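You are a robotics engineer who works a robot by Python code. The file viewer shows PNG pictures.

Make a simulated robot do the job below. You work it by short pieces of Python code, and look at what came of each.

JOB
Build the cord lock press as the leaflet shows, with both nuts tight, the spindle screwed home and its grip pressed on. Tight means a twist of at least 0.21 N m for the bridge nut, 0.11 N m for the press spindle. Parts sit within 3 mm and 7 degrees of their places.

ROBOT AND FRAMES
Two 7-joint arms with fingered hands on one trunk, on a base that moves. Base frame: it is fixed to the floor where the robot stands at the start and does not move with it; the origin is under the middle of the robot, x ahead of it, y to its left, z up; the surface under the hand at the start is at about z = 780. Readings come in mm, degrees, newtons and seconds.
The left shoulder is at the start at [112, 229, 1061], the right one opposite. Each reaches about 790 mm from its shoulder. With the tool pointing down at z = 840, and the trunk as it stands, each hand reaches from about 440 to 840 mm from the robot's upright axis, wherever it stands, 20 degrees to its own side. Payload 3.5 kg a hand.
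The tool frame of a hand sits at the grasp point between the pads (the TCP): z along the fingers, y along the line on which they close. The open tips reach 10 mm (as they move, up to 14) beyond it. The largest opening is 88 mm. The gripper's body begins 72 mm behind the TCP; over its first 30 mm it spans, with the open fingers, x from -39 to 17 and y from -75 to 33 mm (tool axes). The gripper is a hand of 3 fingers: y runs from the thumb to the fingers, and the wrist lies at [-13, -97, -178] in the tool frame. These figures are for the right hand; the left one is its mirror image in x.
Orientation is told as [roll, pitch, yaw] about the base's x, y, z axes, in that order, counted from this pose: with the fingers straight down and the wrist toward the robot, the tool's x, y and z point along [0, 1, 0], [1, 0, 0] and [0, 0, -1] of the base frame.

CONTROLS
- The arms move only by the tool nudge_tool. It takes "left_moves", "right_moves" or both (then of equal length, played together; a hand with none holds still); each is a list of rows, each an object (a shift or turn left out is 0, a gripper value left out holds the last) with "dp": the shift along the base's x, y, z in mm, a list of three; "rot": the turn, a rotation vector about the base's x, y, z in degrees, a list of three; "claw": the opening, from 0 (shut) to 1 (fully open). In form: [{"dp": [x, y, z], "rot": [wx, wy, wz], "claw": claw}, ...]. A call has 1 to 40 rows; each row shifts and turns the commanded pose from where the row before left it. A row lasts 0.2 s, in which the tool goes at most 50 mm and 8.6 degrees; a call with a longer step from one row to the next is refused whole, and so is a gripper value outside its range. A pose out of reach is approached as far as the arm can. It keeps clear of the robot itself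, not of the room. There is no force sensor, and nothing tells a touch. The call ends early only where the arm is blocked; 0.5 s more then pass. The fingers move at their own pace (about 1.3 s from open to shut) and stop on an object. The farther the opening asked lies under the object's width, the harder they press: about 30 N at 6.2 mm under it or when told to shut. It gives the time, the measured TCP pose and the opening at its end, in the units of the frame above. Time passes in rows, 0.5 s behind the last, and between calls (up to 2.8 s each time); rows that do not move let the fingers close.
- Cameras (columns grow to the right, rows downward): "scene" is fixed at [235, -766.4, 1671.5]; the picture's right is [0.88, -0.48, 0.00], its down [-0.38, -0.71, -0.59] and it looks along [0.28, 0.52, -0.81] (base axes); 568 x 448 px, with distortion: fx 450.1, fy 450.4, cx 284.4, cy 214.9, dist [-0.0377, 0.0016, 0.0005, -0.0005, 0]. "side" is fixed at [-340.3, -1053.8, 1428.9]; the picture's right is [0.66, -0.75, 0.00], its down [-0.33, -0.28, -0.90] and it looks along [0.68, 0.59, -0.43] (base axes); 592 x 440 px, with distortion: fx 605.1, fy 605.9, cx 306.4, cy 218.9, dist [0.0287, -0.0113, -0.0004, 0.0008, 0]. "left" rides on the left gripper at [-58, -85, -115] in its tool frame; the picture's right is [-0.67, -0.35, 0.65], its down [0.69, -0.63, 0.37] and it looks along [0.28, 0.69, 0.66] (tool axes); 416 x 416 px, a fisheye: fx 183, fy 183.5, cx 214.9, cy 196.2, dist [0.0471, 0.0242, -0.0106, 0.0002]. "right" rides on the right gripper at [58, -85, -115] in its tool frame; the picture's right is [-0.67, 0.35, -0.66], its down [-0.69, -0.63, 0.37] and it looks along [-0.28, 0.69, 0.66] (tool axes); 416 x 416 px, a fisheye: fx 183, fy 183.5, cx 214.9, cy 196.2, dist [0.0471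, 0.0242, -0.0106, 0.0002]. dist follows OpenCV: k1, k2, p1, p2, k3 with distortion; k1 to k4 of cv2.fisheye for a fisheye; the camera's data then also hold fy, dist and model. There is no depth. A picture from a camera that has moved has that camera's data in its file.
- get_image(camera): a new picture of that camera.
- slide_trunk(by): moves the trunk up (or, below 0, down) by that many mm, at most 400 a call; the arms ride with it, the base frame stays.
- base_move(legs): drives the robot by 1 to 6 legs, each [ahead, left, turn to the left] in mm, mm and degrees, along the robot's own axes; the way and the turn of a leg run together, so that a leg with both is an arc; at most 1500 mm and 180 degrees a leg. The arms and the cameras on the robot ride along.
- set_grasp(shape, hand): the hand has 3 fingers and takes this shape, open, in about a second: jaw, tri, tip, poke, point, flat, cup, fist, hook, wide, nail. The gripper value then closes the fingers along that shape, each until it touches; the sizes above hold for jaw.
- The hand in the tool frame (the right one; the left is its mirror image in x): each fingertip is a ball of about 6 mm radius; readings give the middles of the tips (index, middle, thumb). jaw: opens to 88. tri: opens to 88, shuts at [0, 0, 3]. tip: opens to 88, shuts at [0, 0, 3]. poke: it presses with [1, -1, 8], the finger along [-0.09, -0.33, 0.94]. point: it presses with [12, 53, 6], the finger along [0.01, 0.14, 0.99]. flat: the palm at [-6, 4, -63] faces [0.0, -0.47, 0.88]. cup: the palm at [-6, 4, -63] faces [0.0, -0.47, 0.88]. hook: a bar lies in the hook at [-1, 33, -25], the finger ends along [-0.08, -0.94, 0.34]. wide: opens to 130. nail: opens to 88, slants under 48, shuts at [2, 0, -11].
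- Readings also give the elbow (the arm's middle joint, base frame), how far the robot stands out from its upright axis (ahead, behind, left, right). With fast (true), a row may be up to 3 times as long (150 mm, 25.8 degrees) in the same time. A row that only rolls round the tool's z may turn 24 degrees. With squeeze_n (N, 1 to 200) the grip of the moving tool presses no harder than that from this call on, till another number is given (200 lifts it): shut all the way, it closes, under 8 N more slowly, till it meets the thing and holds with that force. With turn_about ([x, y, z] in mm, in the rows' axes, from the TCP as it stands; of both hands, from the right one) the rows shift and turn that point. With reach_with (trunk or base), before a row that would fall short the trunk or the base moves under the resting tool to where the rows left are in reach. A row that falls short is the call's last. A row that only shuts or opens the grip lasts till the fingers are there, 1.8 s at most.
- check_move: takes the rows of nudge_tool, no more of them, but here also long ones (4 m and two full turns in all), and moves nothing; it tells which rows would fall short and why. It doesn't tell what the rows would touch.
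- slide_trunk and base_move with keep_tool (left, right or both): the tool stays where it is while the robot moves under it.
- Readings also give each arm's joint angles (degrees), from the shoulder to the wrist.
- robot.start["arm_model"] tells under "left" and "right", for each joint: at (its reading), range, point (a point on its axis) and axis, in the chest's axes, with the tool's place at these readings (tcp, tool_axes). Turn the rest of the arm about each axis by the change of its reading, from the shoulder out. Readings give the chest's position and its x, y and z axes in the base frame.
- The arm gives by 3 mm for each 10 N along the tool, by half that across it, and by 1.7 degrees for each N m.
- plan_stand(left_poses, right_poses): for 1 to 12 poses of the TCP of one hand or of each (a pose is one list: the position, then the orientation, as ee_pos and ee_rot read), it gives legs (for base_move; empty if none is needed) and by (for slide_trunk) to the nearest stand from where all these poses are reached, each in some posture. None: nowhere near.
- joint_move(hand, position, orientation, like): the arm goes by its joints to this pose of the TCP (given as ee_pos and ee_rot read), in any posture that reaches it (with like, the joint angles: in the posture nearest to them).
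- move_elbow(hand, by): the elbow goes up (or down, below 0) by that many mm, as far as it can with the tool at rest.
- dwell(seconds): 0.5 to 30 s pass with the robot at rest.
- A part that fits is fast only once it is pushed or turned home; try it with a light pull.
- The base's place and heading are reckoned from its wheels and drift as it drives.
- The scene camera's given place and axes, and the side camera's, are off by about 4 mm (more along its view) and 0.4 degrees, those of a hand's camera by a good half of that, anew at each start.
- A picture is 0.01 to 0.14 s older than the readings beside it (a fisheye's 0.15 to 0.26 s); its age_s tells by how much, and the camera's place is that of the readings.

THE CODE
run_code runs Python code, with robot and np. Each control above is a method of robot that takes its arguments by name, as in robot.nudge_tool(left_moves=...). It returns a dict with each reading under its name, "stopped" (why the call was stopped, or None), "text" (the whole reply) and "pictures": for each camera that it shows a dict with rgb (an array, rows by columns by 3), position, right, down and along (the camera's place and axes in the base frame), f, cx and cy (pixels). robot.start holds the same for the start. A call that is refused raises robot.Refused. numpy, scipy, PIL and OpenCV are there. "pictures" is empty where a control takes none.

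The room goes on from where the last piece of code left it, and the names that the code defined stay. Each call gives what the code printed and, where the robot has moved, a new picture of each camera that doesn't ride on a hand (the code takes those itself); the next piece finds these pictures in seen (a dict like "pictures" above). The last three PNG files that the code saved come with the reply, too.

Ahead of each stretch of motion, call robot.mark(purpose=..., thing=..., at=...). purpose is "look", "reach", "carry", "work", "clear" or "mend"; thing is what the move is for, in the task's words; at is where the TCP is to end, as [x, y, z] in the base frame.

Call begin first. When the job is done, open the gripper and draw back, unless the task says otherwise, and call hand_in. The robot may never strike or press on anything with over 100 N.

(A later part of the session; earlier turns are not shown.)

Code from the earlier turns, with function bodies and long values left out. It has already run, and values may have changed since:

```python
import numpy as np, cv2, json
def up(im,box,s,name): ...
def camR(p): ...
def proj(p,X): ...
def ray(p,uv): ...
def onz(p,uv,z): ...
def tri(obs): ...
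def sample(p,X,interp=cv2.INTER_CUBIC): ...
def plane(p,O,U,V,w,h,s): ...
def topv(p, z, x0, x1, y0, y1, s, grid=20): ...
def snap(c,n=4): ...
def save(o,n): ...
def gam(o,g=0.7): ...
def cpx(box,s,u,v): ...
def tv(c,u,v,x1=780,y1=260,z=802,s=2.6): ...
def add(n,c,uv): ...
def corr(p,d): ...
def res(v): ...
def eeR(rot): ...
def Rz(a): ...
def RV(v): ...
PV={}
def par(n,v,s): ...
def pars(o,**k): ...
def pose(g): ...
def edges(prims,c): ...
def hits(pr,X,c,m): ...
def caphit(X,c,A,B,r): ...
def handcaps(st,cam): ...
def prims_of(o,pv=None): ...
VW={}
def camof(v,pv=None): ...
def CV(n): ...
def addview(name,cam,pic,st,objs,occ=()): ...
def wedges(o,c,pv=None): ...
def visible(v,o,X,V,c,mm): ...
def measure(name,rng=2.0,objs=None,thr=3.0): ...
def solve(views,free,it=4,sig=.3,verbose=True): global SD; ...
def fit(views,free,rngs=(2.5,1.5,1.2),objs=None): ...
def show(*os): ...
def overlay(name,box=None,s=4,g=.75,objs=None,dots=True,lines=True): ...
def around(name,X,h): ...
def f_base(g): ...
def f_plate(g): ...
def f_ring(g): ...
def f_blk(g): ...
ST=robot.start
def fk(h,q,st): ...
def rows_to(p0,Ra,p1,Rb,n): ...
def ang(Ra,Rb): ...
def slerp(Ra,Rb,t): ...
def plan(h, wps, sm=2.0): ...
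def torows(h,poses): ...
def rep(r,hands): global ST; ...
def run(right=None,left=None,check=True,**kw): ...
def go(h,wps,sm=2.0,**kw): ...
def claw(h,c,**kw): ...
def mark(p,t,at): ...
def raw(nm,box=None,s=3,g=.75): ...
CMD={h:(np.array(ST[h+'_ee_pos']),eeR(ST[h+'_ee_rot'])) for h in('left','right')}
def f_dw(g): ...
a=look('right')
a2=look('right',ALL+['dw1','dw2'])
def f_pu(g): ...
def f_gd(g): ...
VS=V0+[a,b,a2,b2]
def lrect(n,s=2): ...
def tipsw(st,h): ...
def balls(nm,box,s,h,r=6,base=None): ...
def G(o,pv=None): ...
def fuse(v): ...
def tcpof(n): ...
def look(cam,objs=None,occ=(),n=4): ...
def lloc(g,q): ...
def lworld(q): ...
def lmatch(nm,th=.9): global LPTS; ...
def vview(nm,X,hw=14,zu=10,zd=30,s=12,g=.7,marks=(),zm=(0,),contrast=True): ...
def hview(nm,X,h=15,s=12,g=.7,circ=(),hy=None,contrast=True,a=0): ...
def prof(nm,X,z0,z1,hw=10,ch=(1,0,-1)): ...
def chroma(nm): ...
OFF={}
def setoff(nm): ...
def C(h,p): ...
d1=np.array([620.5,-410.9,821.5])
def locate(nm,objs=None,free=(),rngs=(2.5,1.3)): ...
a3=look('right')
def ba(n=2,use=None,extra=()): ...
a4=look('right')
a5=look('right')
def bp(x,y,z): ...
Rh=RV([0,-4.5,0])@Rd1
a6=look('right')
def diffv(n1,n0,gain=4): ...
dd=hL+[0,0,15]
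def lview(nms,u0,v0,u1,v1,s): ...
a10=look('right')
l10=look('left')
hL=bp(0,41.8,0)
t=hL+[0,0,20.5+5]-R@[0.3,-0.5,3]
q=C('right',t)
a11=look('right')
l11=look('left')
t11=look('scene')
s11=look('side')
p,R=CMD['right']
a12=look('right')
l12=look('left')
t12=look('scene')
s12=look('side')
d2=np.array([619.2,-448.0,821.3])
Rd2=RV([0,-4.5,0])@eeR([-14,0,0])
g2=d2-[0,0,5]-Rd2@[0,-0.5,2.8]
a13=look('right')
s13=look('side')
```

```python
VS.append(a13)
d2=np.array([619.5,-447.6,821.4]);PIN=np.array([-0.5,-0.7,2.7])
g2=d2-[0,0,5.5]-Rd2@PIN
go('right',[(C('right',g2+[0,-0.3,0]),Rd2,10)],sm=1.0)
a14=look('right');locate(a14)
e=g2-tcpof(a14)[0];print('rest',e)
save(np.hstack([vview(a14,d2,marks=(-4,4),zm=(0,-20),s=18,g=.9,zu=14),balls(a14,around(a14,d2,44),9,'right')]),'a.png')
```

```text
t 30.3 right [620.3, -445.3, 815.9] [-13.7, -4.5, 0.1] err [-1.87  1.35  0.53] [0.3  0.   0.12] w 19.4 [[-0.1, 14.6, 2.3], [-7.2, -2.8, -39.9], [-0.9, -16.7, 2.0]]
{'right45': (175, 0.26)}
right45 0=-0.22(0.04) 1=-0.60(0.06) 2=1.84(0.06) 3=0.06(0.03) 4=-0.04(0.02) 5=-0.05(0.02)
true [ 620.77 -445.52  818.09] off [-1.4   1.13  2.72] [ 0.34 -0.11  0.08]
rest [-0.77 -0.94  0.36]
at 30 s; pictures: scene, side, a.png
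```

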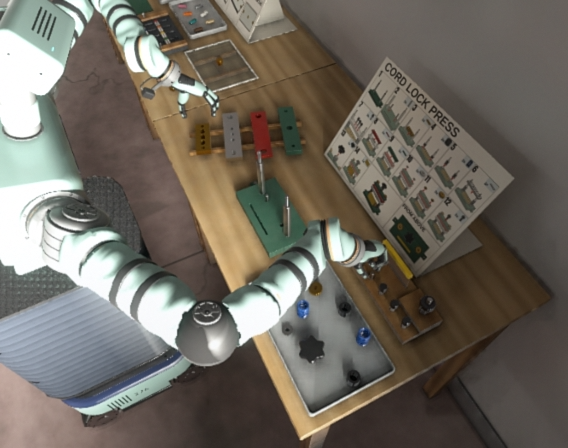

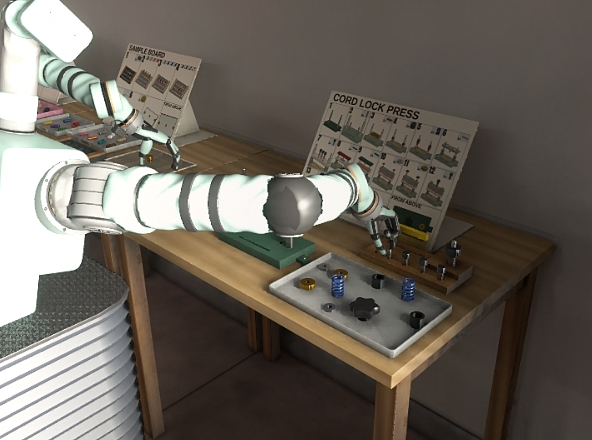

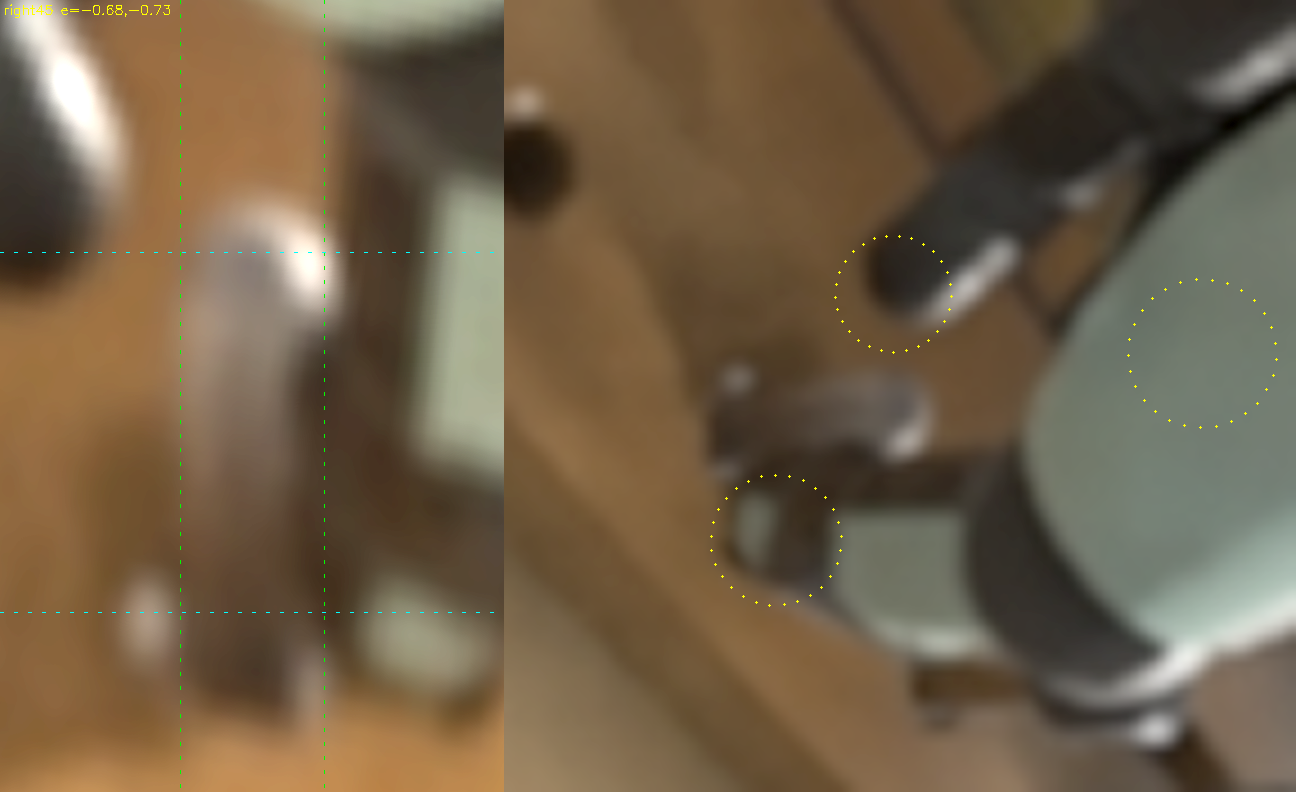

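```python
p,R=CMD['right'];p=p+[-0.4,-0.7,0]
r=run(right=[[p,R,None],[p,R,0.0]],check=False,squeeze_n=15)
a15=look('right');locate(a15)
mark('carry','dowel',[512.5,-233.5,822])
go('right',[(p+[0,0,16],R,7),(p+[0,0,50],R,18)],sm=1.0)
a16=look('right');locate(a16);s16=look('side');t16=look('scene');l16=look('left')
dd=tcpof(a16)[0]+d2-tcpof(a15)[0]
save(np.hstack([raw(a15,around(a15,d2,40),8),raw(a16,around(a16,dd,40),8),raw(s16,around(s16,dd,40),8)]),'a.png')
save(np.hstack([vview(v,dd,marks=(-4,4),zm=(0,-32),s=12,g=.8,zu=10,zd=45) for v in (a16,chroma(a16),s16,t16,l16)]),'b.png')
```

```text
t 32.4 right [620.1, -445.8, 815.5] [-13.7, -4.6, 0.1] err [-1.67  1.55  0.13] [ 0.3  -0.1   0.12] w 0.0 [[3.7, 2.0, 3.1], [-7.1, -3.0, -45.8], [-0.1, -4.9, 1.8]]
{'right46': (184, 0.26)}
right46 0=-0.20(0.04) 1=-0.69(0.06) 2=1.94(0.06) 3=0.07(0.03) 4=-0.05(0.02) 5=-0.05(0.02)
true [ 620.64 -446.12  817.85] off [-1.13  1.23  2.47] [ 0.34 -0.18  0.08]
t 34.1 right [619.6, -447.1, 866.0] [-13.7, -4.6, 0.1] err [-2.17  0.25  0.63] [ 0.3  -0.1   0.12] w 0.0 [[3.3, -5.9, 0.2], [-6.9, -3.5, -47.1], [-5.2, 2.4, -0.8]]
{'right47': (285, 0.21)}
right47 0=-0.64(0.05) 1=-0.23(0.05) 2=2.26(0.06) 3=-0.02(0.03) 4=-0.07(0.03) 5=-0.09(0.02)
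true [ 619.73 -447.74  868.58] off [-2.04 -0.39  3.2 ] [ 0.3  -0.12  0.02]
at 36 s; pictures: scene, side, a.png, b.png
```

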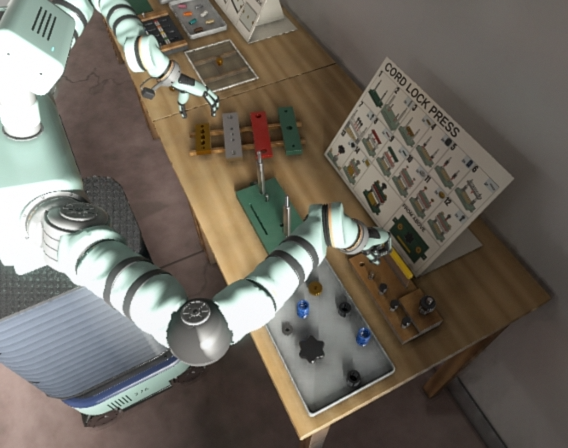

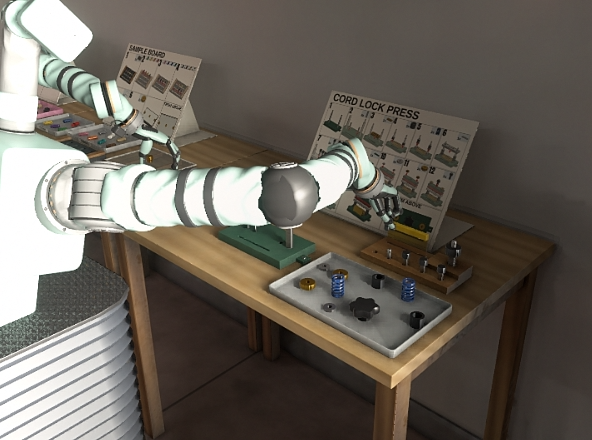

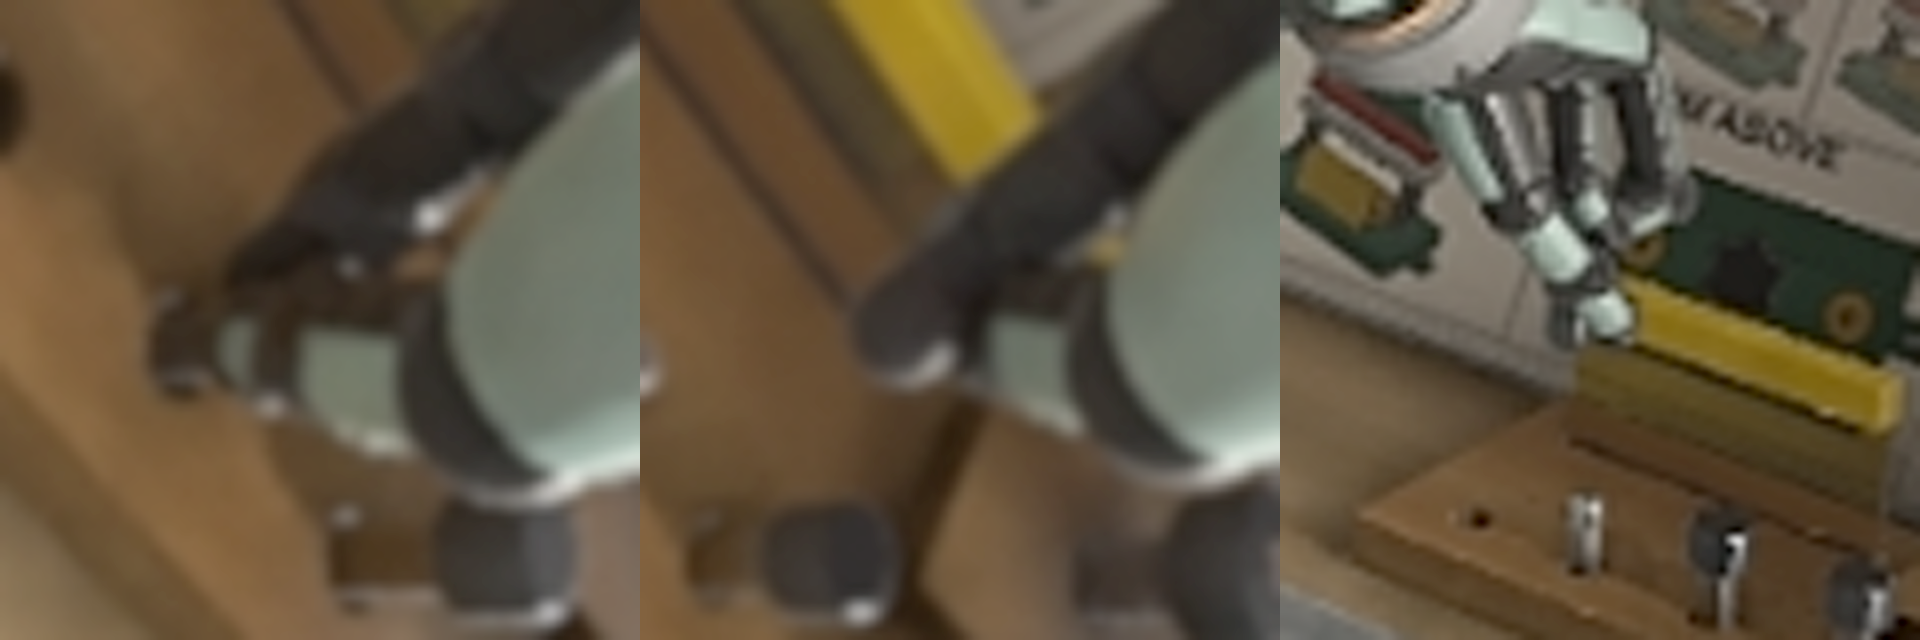

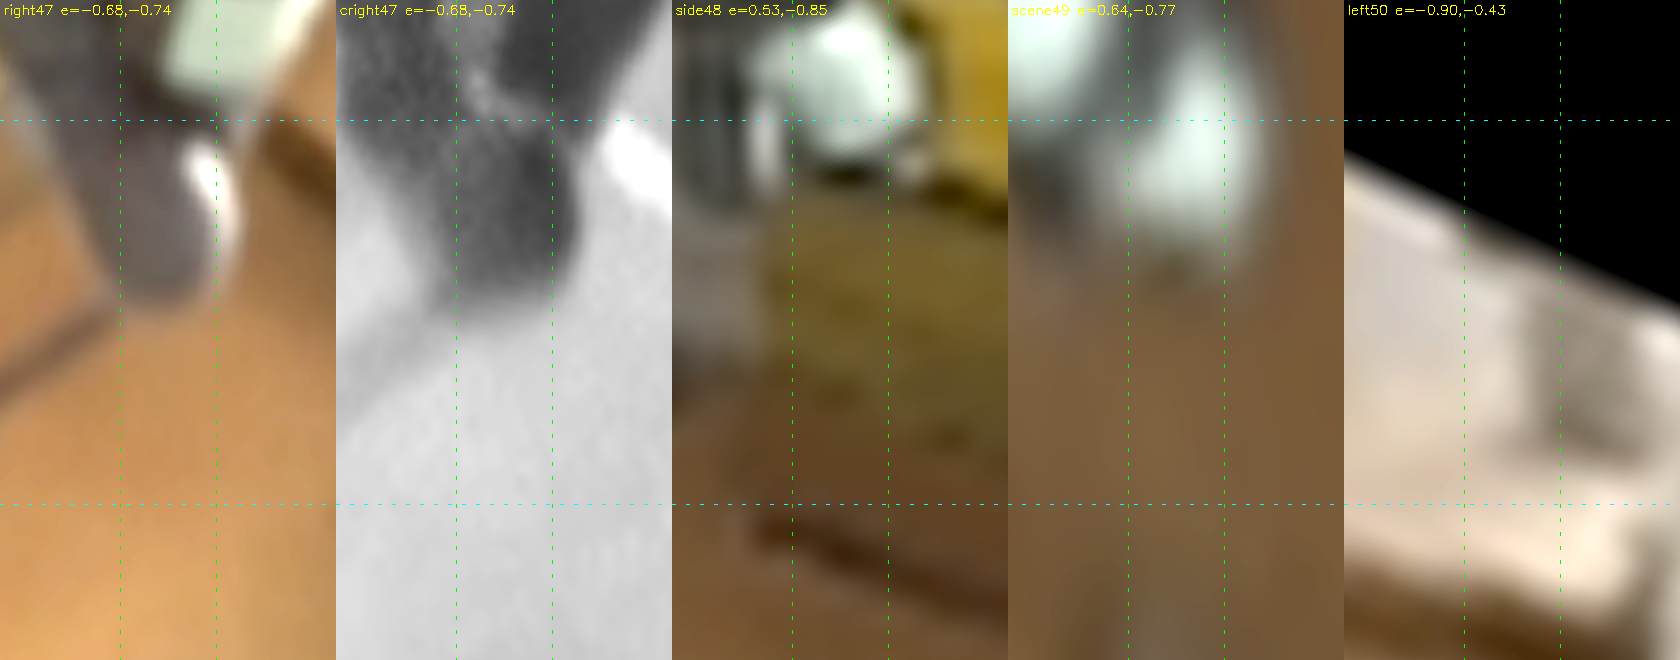

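```python
save(np.hstack([balls(v,around(v,X,26),12,'right') for v,X in((a14,d2),(a15,d2),(a4,d1))]),'a.png')
save(np.hstack([vview(v,d2,marks=(-4,4),zm=(0,-20),s=12,g=.8,zu=14) for v in (a15,a16,s13,s16,t16)]),'b.png')
for v,X in((a3,d1),(a4,d1),(a14,d2),(a15,d2)):
    p,R=tcpof(v);print(v,R.T@(X-[0,0,5]-p),VW[v]['st']['right_fingertips'])
for v in VW:
    if v.startswith('right'): print(v,tcpof(v)[0],[round(PV['%s.%d'%(v,i)],2) for i in range(6)],VW[v]['dif'][0])
```

```text
right8 [-0.37 -1.02  1.91] [[0.4, 14.0, 3.1], [-6.9, -2.7, -39.6], [-0.6, -16.2, 2.2]]
right10 [ 0.85 -0.46  1.47] [[0.5, 6.3, 3.8], [-7.0, -2.5, -43.8], [-2.7, -8.2, 0.8]]
right45 [-1.65 -1.4   2.03] [[-0.1, 14.6, 2.3], [-7.2, -2.8, -39.9], [-0.9, -16.7, 2.0]]
right46 [-1.12 -1.25  1.66] [[3.7, 2.0, 3.1], [-7.1, -3.0, -45.8], [-0.1, -4.9, 1.8]]
right0 [ 335.94 -477.84 1129.14] [np.float64(-0.08), np.float64(-0.97), np.float64(-0.22), np.float64(-0.04), np.float64(0.06), np.float64(-0.01)] [-0.15 -0.32  0.12]
right1 [ 499.24 -440.61 1000.08] [np.float64(0.34), np.float64(-0.89), np.float64(-0.55), np.float64(-0.02), np.float64(-0.03), np.float64(0.02)] [ 0.59 -0.44 -0.35]
right5 [ 616.04 -410.43  863.05] [np.float64(-0.94), np.float64(0.48), np.float64(-0.21), np.float64(0.01), np.float64(0.01), np.float64(0.04)] [1.37 0.58 1.32]
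right8 [ 621.52 -410.94  818.44] [np.float64(0.01), np.float64(0.65), np.float64(1.36), np.float64(0.05), np.float64(-0.07), np.float64(-0.0)] [-0.58  0.22 -1.03]
right10 [ 620.96 -412.04  817.76] [np.float64(-0.14), np.float64(1.52), np.float64(0.51), np.float64(-0.04), np.float64(-0.07), np.float64(-0.02)] [ 0.6  -0.32 -1.48]
right12 [ 620.49 -412.66  872.62] [np.float64(-0.99), np.float64(0.83), np.float64(0.48), np.float64(0.01), np.float64(-0.07), np.float64(-0.05)] [-0.24  1.01  1.48]
right16 [ 516.7  -151.7   849.31] [np.float64(0.43), np.float64(0.59), np.float64(0.29), np.float64(0.01), np.float64(0.0), np.float64(-0.08)] [1.15 0.82 0.43]
right20 [ 517.24 -152.19  826.23] [np.float64(0.19), np.float64(-0.58), np.float64(1.98), np.float64(0.01), np.float64(-0.14), np.float64(-0.07)] [ 0.49  0.78 -1.51]
right24 [ 516.21 -151.51  819.72] [np.float64(-0.4), np.float64(-0.3), np.float64(0.74), np.float64(0.08), np.float64(0.02), np.float64(-0.12)] [ 0.22  0.38 -0.83]
right28 [ 521.22 -153.93  811.37] [np.float64(-0.54), np.float64(0.14), np.float64(0.75), np.float64(0.02), np.float64(-0.08), np.float64(-0.11)] [ 1.52  0.05 -0.15]
right31 [ 516.42 -156.07  843.51] [np.float64(-0.49), np.float64(-0.41), np.float64(-1.13), np.float64(-0.04), np.float64(-0.21), np.float64(-0.17)] [ 0.63  1.08 -0.72]
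right35 [ 516.47 -152.11  824.34] [np.float64(-0.04), np.float64(-0.45), np.float64(0.29), np.float64(0.06), np.float64(-0.15), np.float64(-0.18)] [-0.78  2.08  1.1 ]
right39 [ 516.64 -152.42  847.28] [np.float64(0.83), np.float64(-0.47), np.float64(-0.24), np.float64(0.03), np.float64(-0.21), np.float64(-0.18)] [0.02 2.09 0.45]
right43 [ 618.67 -447.61  850.47] [np.float64(-0.27), np.float64(-1.35), np.float64(1.52), np.float64(0.01), np.float64(-0.03), np.float64(-0.13)] [ 0.48 -1.33 -1.11]
right45 [ 620.77 -445.52  818.09] [np.float64(-0.22), np.float64(-0.6), np.float64(1.84), np.float64(0.06), np.float64(-0.04), np.float64(-0.05)] [1.38 0.77 0.7 ]
right46 [ 620.64 -446.12  817.85] [np.float64(-0.2), np.float64(-0.69), np.float64(1.94), np.float64(0.07), np.float64(-0.05), np.float64(-0.05)] [1.48 0.75 0.82]
right47 [ 619.73 -447.74  868.58] [np.float64(-0.64), np.float64(-0.23), np.float64(2.26), np.float64(-0.02), np.float64(-0.07), np.float64(-0.09)] [ 1.53 -0.81  0.63]
at 36 s; pictures: a.png, b.png
```

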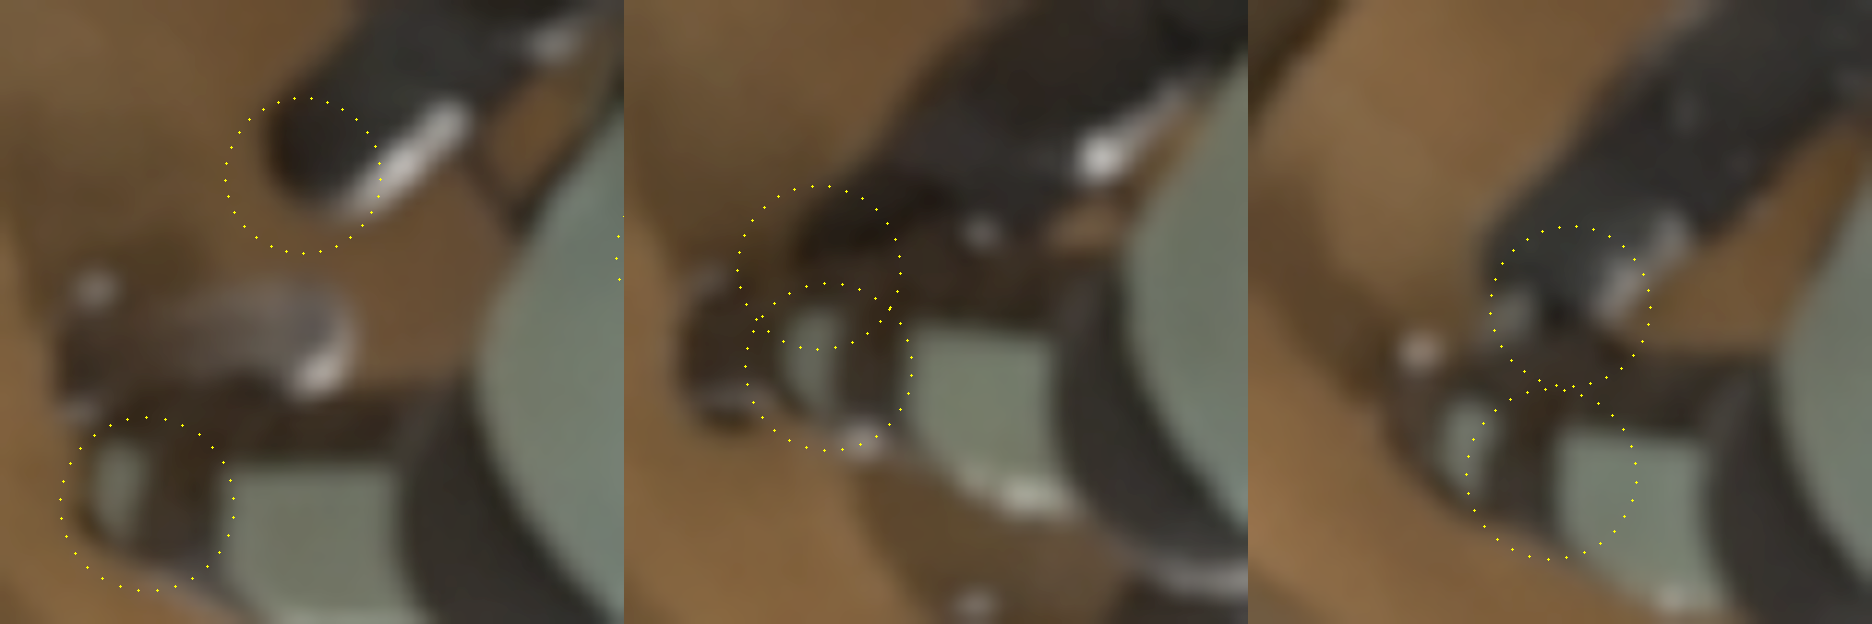

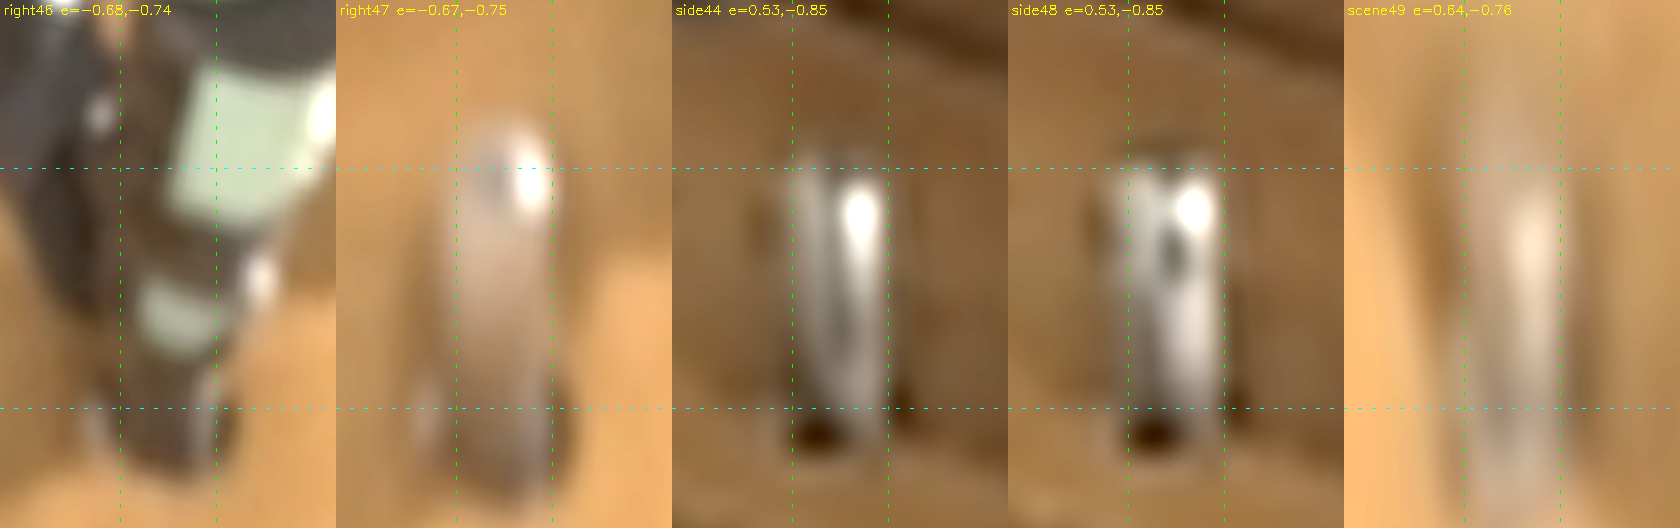

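```python
VS+= [a14,a16,a12]
for v in (a12,): VW[v]['mask'].append((170,215,215,262))
ba(2);show('right','base','pu1','leaf',a13,a14,a16,a12,a6,a3)
for v in (a4,a15): locate(v)
for v,X in((a3,d1),(a4,d1),(a14,d2),(a15,d2)):
    p,R=tcpof(v);print(v,R.T@(X-[0,0,5]-p))
save(np.hstack([vview(v,X,marks=(-4,4),zm=(0,-20),s=12,g=.8,zu=14) for v,X in ((a3,d1),(a14,d2),(a16,d2),(s16,d2),(t16,d2))]),'b.png')
```

```text
{'scene0': (1417, 0.19), 'side0': (1336, 0.15), 'left0': (1114, 0.19), 'right0': (1056, 0.27), 'right1': (757, 0.23), 'left2': (1019, 0.17), 'right5': (322, 0.17), 'left6': (711, 0.14), 'right8': (239, 0.15), 'right16': (720, 0.19), 'right43': (211, 0.17), 'right45': (176, 0.22), 'right47': (288, 0.2), 'right39': (707, 0.18)}
{'scene0': (1417, 0.2), 'side0': (1343, 0.15), 'left0': (1118, 0.2), 'right0': (1053, 0.27), 'right1': (750, 0.23), 'left2': (1024, 0.17), 'right5': (322, 0.17), 'left6': (726, 0.14), 'right8': (243, 0.15), 'right16': (727, 0.19), 'right43': (209, 0.16), 'right45': (178, 0.21), 'right47': (285, 0.19), 'right39': (714, 0.18)}
right 0=2.41(0.65) 1=0.95(0.71) 2=-4.42(0.70) 3=0.06(0.05) 4=0.25(0.04) 5=0.29(0.05)
base x=514.25(0.78) y=-193.62(0.62) z=804.06(0.67) a=-2.16(0.06)
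pu1 x=618.40(0.80) y=-489.07(0.65) z=827.48(0.70)
leaf x=794.18(0.80) y=-288.03(0.66) z=918.47(0.66) a=0.62(0.06) rx=0.62(0.03) ry=-0.66(0.05)
right43 0=-0.18(0.21) 1=-0.88(0.25) 2=0.26(0.26) 3=-0.00(0.04) 4=-0.01(0.04) 5=-0.07(0.04)
right45 0=-0.15(0.21) 1=-0.09(0.26) 2=0.63(0.26) 3=0.03(0.04) 4=0.01(0.04) 5=-0.02(0.04)
right47 0=-0.54(0.21) 1=0.23(0.25) 2=1.01(0.25) 3=-0.03(0.04) 4=-0.05(0.04) 5=-0.03(0.04)
right39 0=0.62(0.27) 1=-0.08(0.28) 2=-0.31(0.25) 3=0.05(0.03) 4=-0.15(0.04) 5=-0.10(0.03)
right16 0=0.26(0.27) 1=1.17(0.28) 2=0.15(0.25) 3=0.00(0.03) 4=0.06(0.04) 5=-0.04(0.03)
right8 0=0.04(0.21) 1=0.91(0.24) 2=0.93(0.24) 3=0.04(0.04) 4=-0.04(0.04) 5=0.04(0.03)
{'right10': (255, 0.18)}
right10 0=-0.41(0.03) 1=1.70(0.03) 2=-0.02(0.05) 3=-0.06(0.02) 4=-0.04(0.02) 5=0.04(0.01)
true [ 620.7  -411.86  817.24] off [-2.78  2.48  2.04] [-0.06  0.05  0.05]
{'right46': (190, 0.24)}
right46 0=-0.14(0.04) 1=-0.19(0.06) 2=0.76(0.06) 3=0.02(0.03) 4=0.01(0.02) 5=-0.02(0.02)
true [ 620.7  -445.62  816.67] off [-1.07  1.73  1.3 ] [ 0.3  -0.12  0.11]
right8 [-0.52 -1.04  1.44]
right10 [ 0.79 -0.19  0.92]
right45 [-2.43 -1.38  0.98]
right46 [-1.88 -1.22  0.64]
at 36 s; pictures: b.png
```

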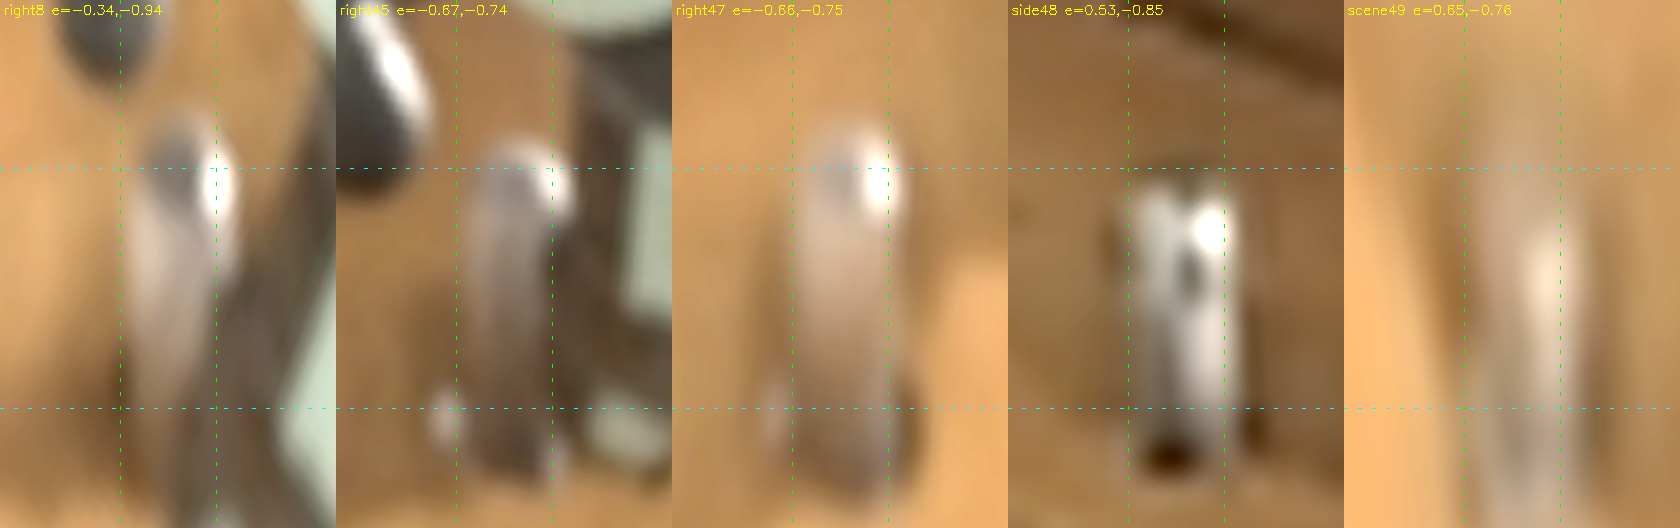

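```python
def balls(nm,box,s,h,r=6,base=None,ft=None):
    o=raw(nm,box,s) if base is None else base;q=CV(nm);v=VW[nm]
    if v['cam']==h: p,R=tcpof(nm);T=p+np.array(v['st'][h+'_fingertips'] if ft is None else ft)@R.T
    else: T=tipsw(v['st'],h)
    for X in T:
        d=X-q['position'];d/=np.linalg.norm(d);e1=np.cross(d,[0,0,1]);e1/=np.linalg.norm(e1);e2=np.cross(d,e1)
        for t in np.linspace(0,2*np.pi,30):
            u=(proj(q,X+r*(np.cos(t)*e1+np.sin(t)*e2))-box[:2]+.5)*s-.5;cv2.circle(o,(int(round(u[0])),int(round(u[1]))),1,(255,255,0),-1)
    return o
o=[]
for v in ['right0',a,a2,a3,a10,a12,a13,a14]:
    p,R=tcpof(v);T=p+np.array(VW[v]['st']['right_fingertips'])@R.T
    o.append(np.vstack([balls(v,around(v,T[i],12),10,'right',r=5) for i in (0,2)]))
save(np.hstack(o),'a.png')
d1=np.array([620.5,-412.4,820.3]);d2=np.array([619.5,-449.0,820.2])
save(np.hstack([vview(v,X,marks=(-4,4),zm=(0,-20),s=12,g=.8,zu=14) for v,X in ((a3,d1),(a14,d2),(a16,d2),(s16,d2),(t16,d2))]),'b.png')
for v,X in((a3,d1),(a4,d1),(a14,d2),(a15,d2)):
    p,R=tcpof(v);print(v,R.T@(X-[0,0,5]-p))
```

```text
right8 [-2.24 -1.04  2.3 ]
right10 [-0.93 -0.19  1.78]
right45 [-3.51 -1.48  2.47]
right46 [-2.96 -1.32  2.13]
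at 36 s; pictures: a.png, b.png
```

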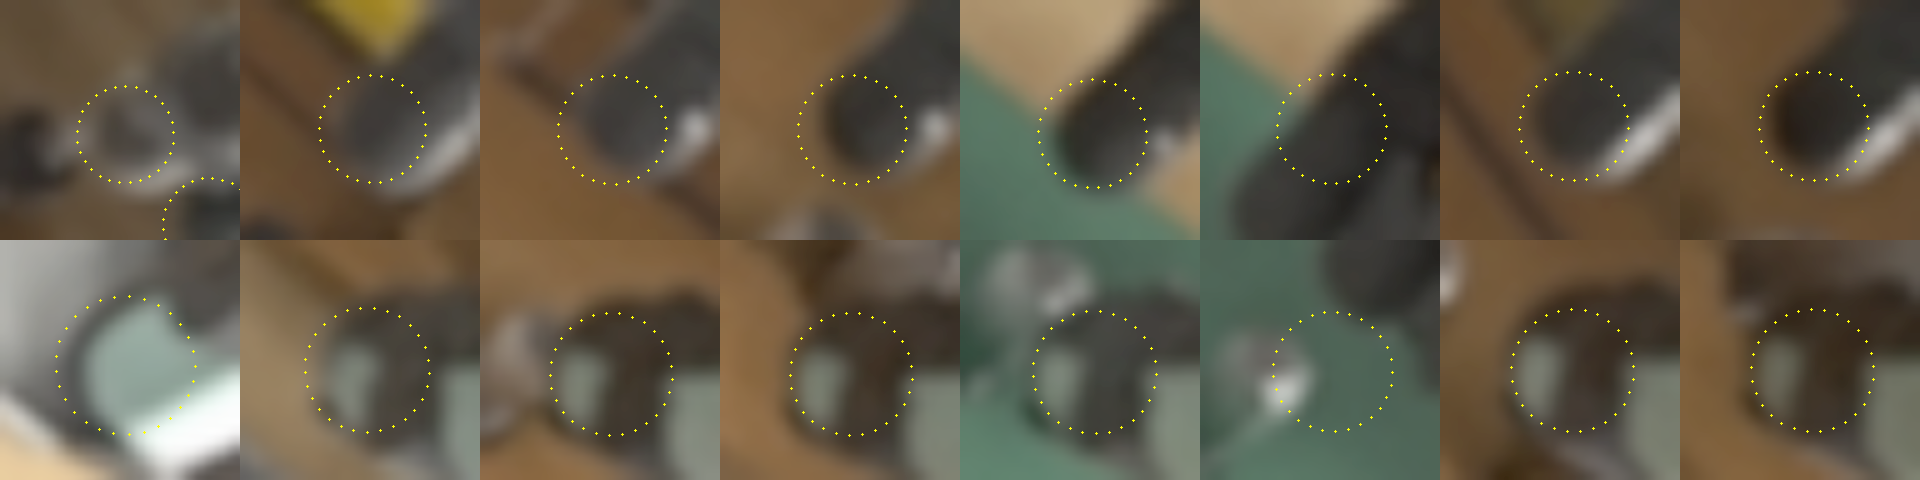

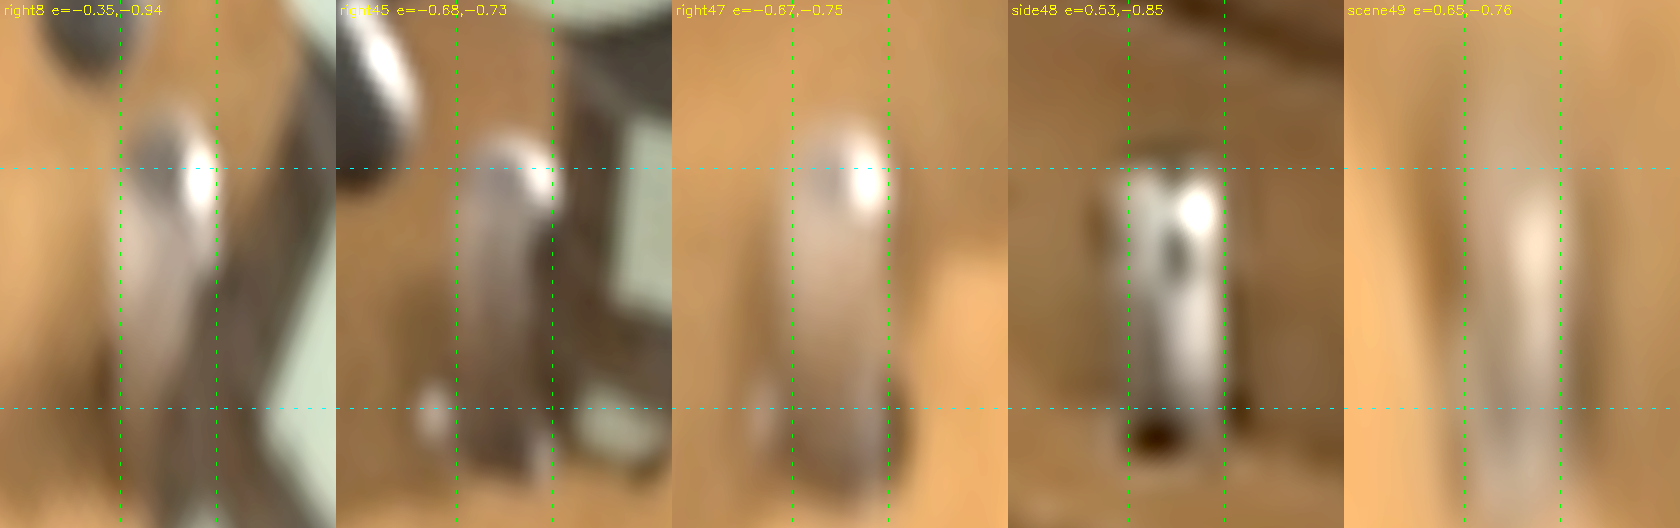

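```python
VS.remove(a12)
def hold(ps,n=1): return ps+[[ps[-1][0],ps[-1][1],None]]*n
def go(h,wps,sm=2.0,wait=1,**kw): return run(**{h:hold(plan(h,wps,sm),wait)},**kw)
mark('mend','dowel',[620,-448,817])
PIN=np.array([-0.7,-0.6,2.7])
g2=d2-[0,0,5.5]-Rd2@PIN;print(g2)
OFF['right']=(np.array([-1.35,1.6,1.4]),np.eye(3))
go('right',[(C('right',g2+[0,0,25]),Rd2,9,0.22),(C('right',g2),Rd2,10)],sm=1.5)
a17=look('right');locate(a17)
p,R=tcpof(a17);print('dowel in tool',R.T@(d2-[0,0,5.5]-p),'rest',g2-p)
save(np.hstack([vview(a17,d2,marks=(-4,4),zm=(0,-20),s=18,g=.9,zu=14),balls(a17,around(a17,d2,44),9,'right')]),'a.png')
```

```text
[ 619.91 -447.67  817.19]
t 37.7 right [618.5, -448.3, 817.4] [-13.7, -4.6, 0.1] err [-2.76  0.97  1.61] [ 0.3  -0.1   0.12] w 16.6 [[-0.5, 15.0, 4.6], [-7.2, -2.9, -39.7], [0.5, -16.2, 2.3]]
{'right51': (175, 0.24)}
right51 0=-0.09(0.04) 1=0.69(0.05) 2=0.43(0.06) 3=0.03(0.03) 4=0.01(0.02) 5=-0.05(0.02)
true [ 618.87 -447.57  817.36] off [-2.38  1.7   1.57] [ 0.32 -0.09  0.07]
dowel in tool [-0.75  0.41  2.96] rest [ 1.03 -0.1  -0.17]
at 38 s; pictures: scene, side, a.png
```

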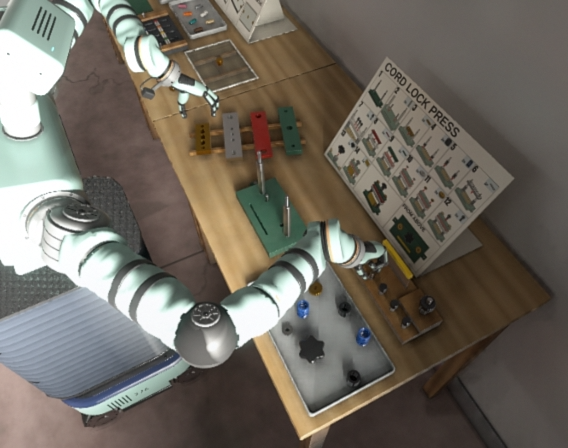

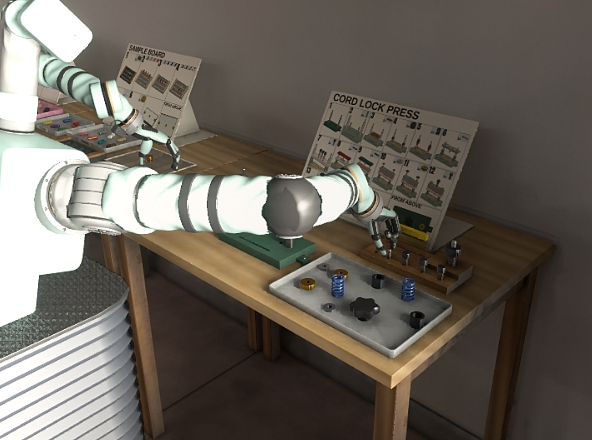

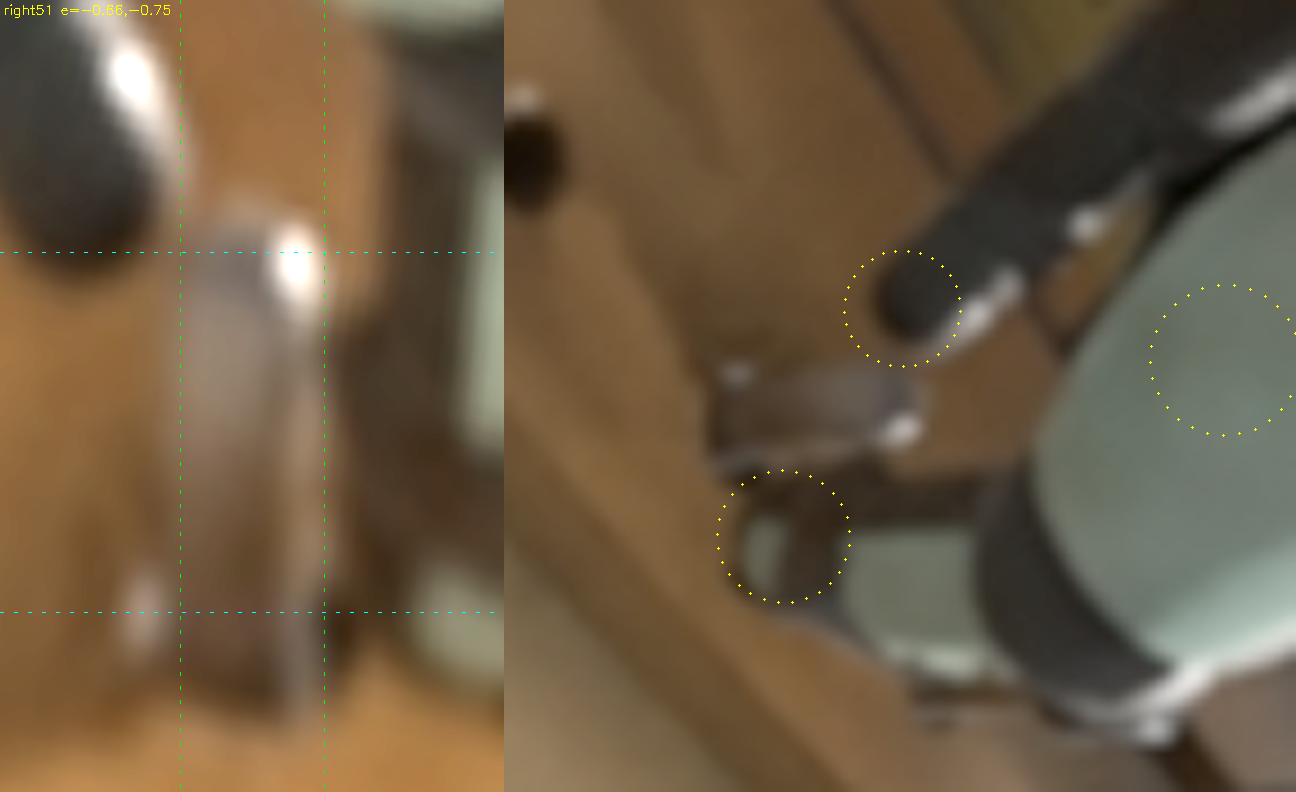

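```python
p,R=CMD['right'];p=p+[1.2,0,0]
r=run(right=[[p,R,None],[p,R,0.0]],check=False,squeeze_n=12)
a18=look('right');locate(a18)
if r['right_grip_width']>2.5:
    mark('carry','dowel',[512.5,-235,822])
    go('right',[(p+[0,0,16],R,7),(p+[0,0,50],R,18)],sm=1.0)
    a19=look('right');locate(a19);s19=look('side');t19=look('scene');l19=look('left')
    dd=tcpof(a19)[0]+d2-tcpof(a18)[0]
    save(np.hstack([raw(a18,around(a18,d2,40),8),raw(a19,around(a19,dd,40),8),raw(s19,around(s19,dd,40),8)]),'a.png')
    save(np.hstack([vview(v,dd,marks=(-4,4),zm=(0,-32),s=12,g=.8,zu=10,zd=45) for v in (a19,chroma(a19),s19,t19,l19)]),'b.png')
```

```text
t 39.4 right [620.9, -448.2, 816.1] [-13.7, -4.6, 0.1] err [-1.56  1.07  0.31] [ 0.3  -0.1   0.12] w 4.3 [[3.2, 3.3, 2.8], [-7.7, -2.4, -45.0], [-1.1, -4.0, 1.0]]
{'right52': (189, 0.2)}
right52 0=-0.55(0.03) 1=0.13(0.06) 2=0.52(0.06) 3=-0.01(0.03) 4=-0.00(0.02) 5=-0.02(0.02)
true [ 620.76 -447.71  816.41] off [-1.69  1.56  0.62] [ 0.32 -0.09  0.11]
t 41.2 right [621.4, -448.2, 867.6] [-13.7, -4.6, 0.1] err [-1.06  1.07  1.81] [ 0.3  -0.1   0.12] w 0.0 [[0.6, 2.6, 3.0], [-7.5, -3.2, -47.5], [-2.3, -4.2, 2.0]]
{'right53': (276, 0.18)}
right53 0=-0.61(0.04) 1=-0.07(0.05) 2=0.29(0.06) 3=-0.01(0.03) 4=0.03(0.03) 5=-0.02(0.02)
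true [ 621.14 -448.62  867.38] off [-1.32  0.64  1.59] [ 0.27 -0.07  0.08]
at 41 s; pictures: scene, side, a.png, b.png
```

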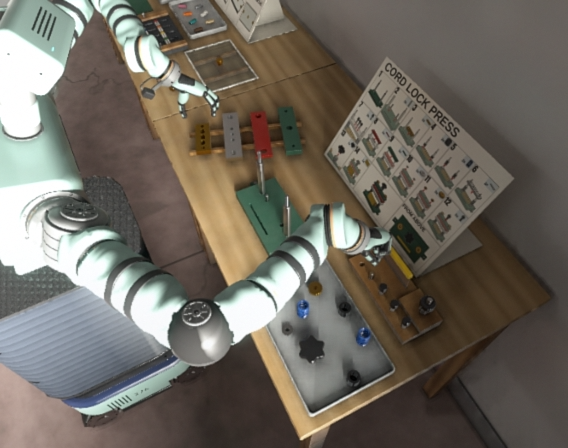

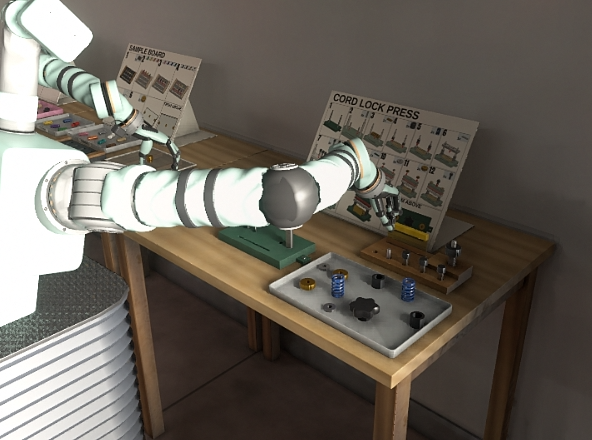

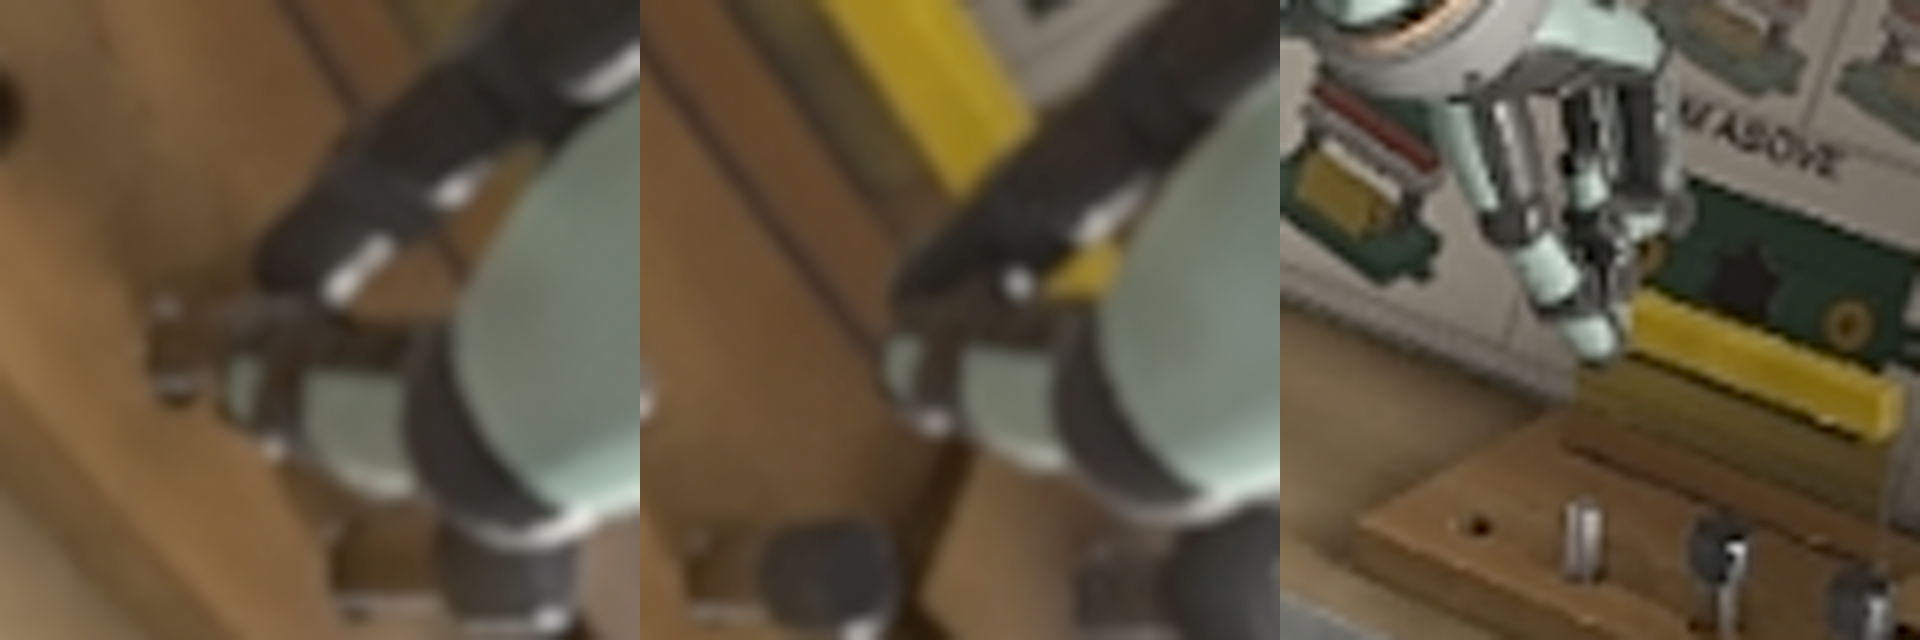

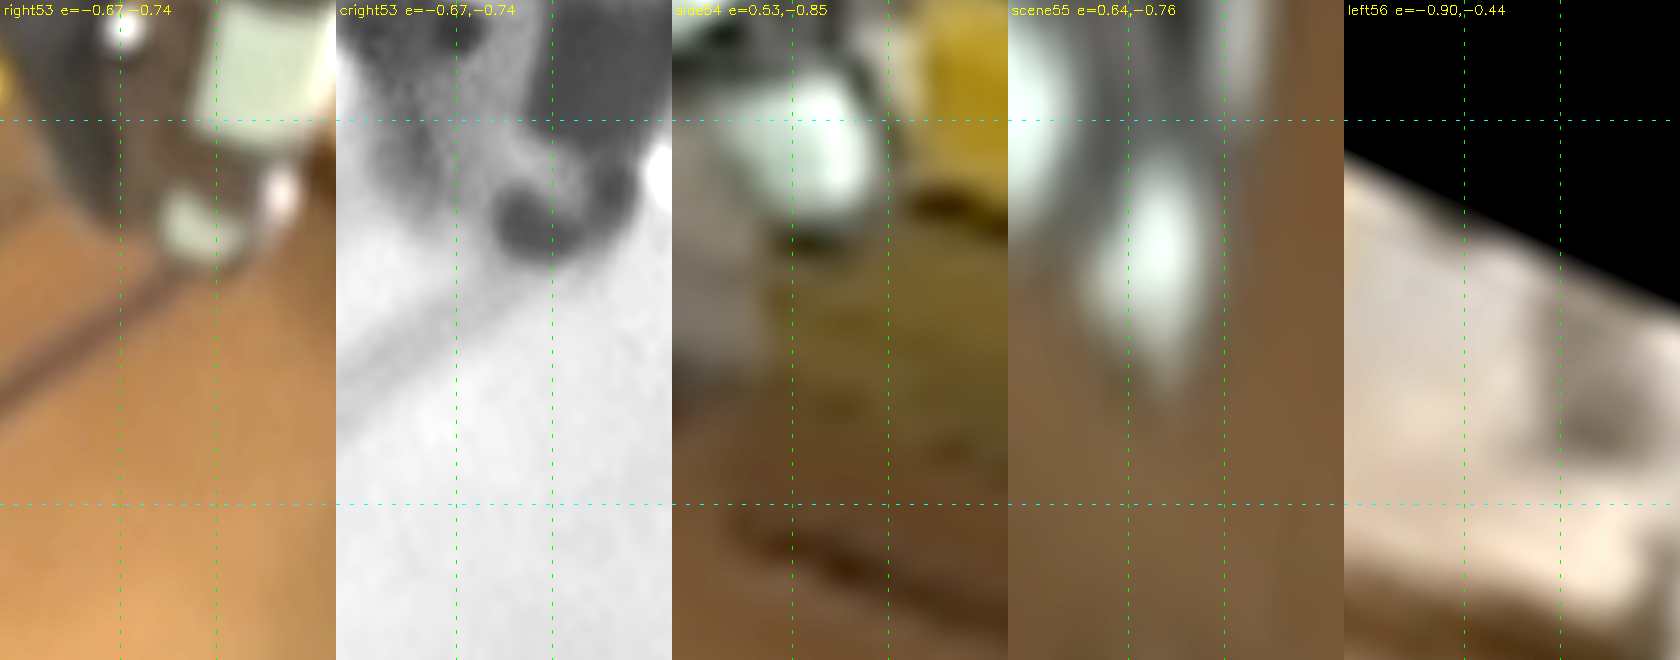

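```python
def tgrid(nm,z=3,s=18,h=20,pts=()):
    p,R=tcpof(nm);q=CV(nm)
    o=gam(np.clip(plane(q,p+R@[h,h,z],R@[-1,0,0],R@[0,-1,0],2*h,2*h,s)*1.6,0,255),.6).copy()
    for x in range(-15,16,5):
        for y in range(-15,16,5): cv2.circle(o,(int((h-x)*s),int((h-y)*s)),3 if x==0 else 1,(255,255,0),-1)
    cv2.putText(o,nm,(3,14),0,.5,(255,255,0),1);return o
save(np.vstack([np.hstack([tgrid(v,s=16) for v in (a3,a4,a5)]),np.hstack([tgrid(v,s=16) for v in (a17,a18,a19)])]),'a.png')
save(np.hstack([vview(v,d2,marks=(-4,4),zm=(0,-20),s=12,g=.8,zu=14) for v in (a17,a18,a19,s19,t19)]),'b.png')
```

```text
at 41 s; pictures: a.png, b.png
```

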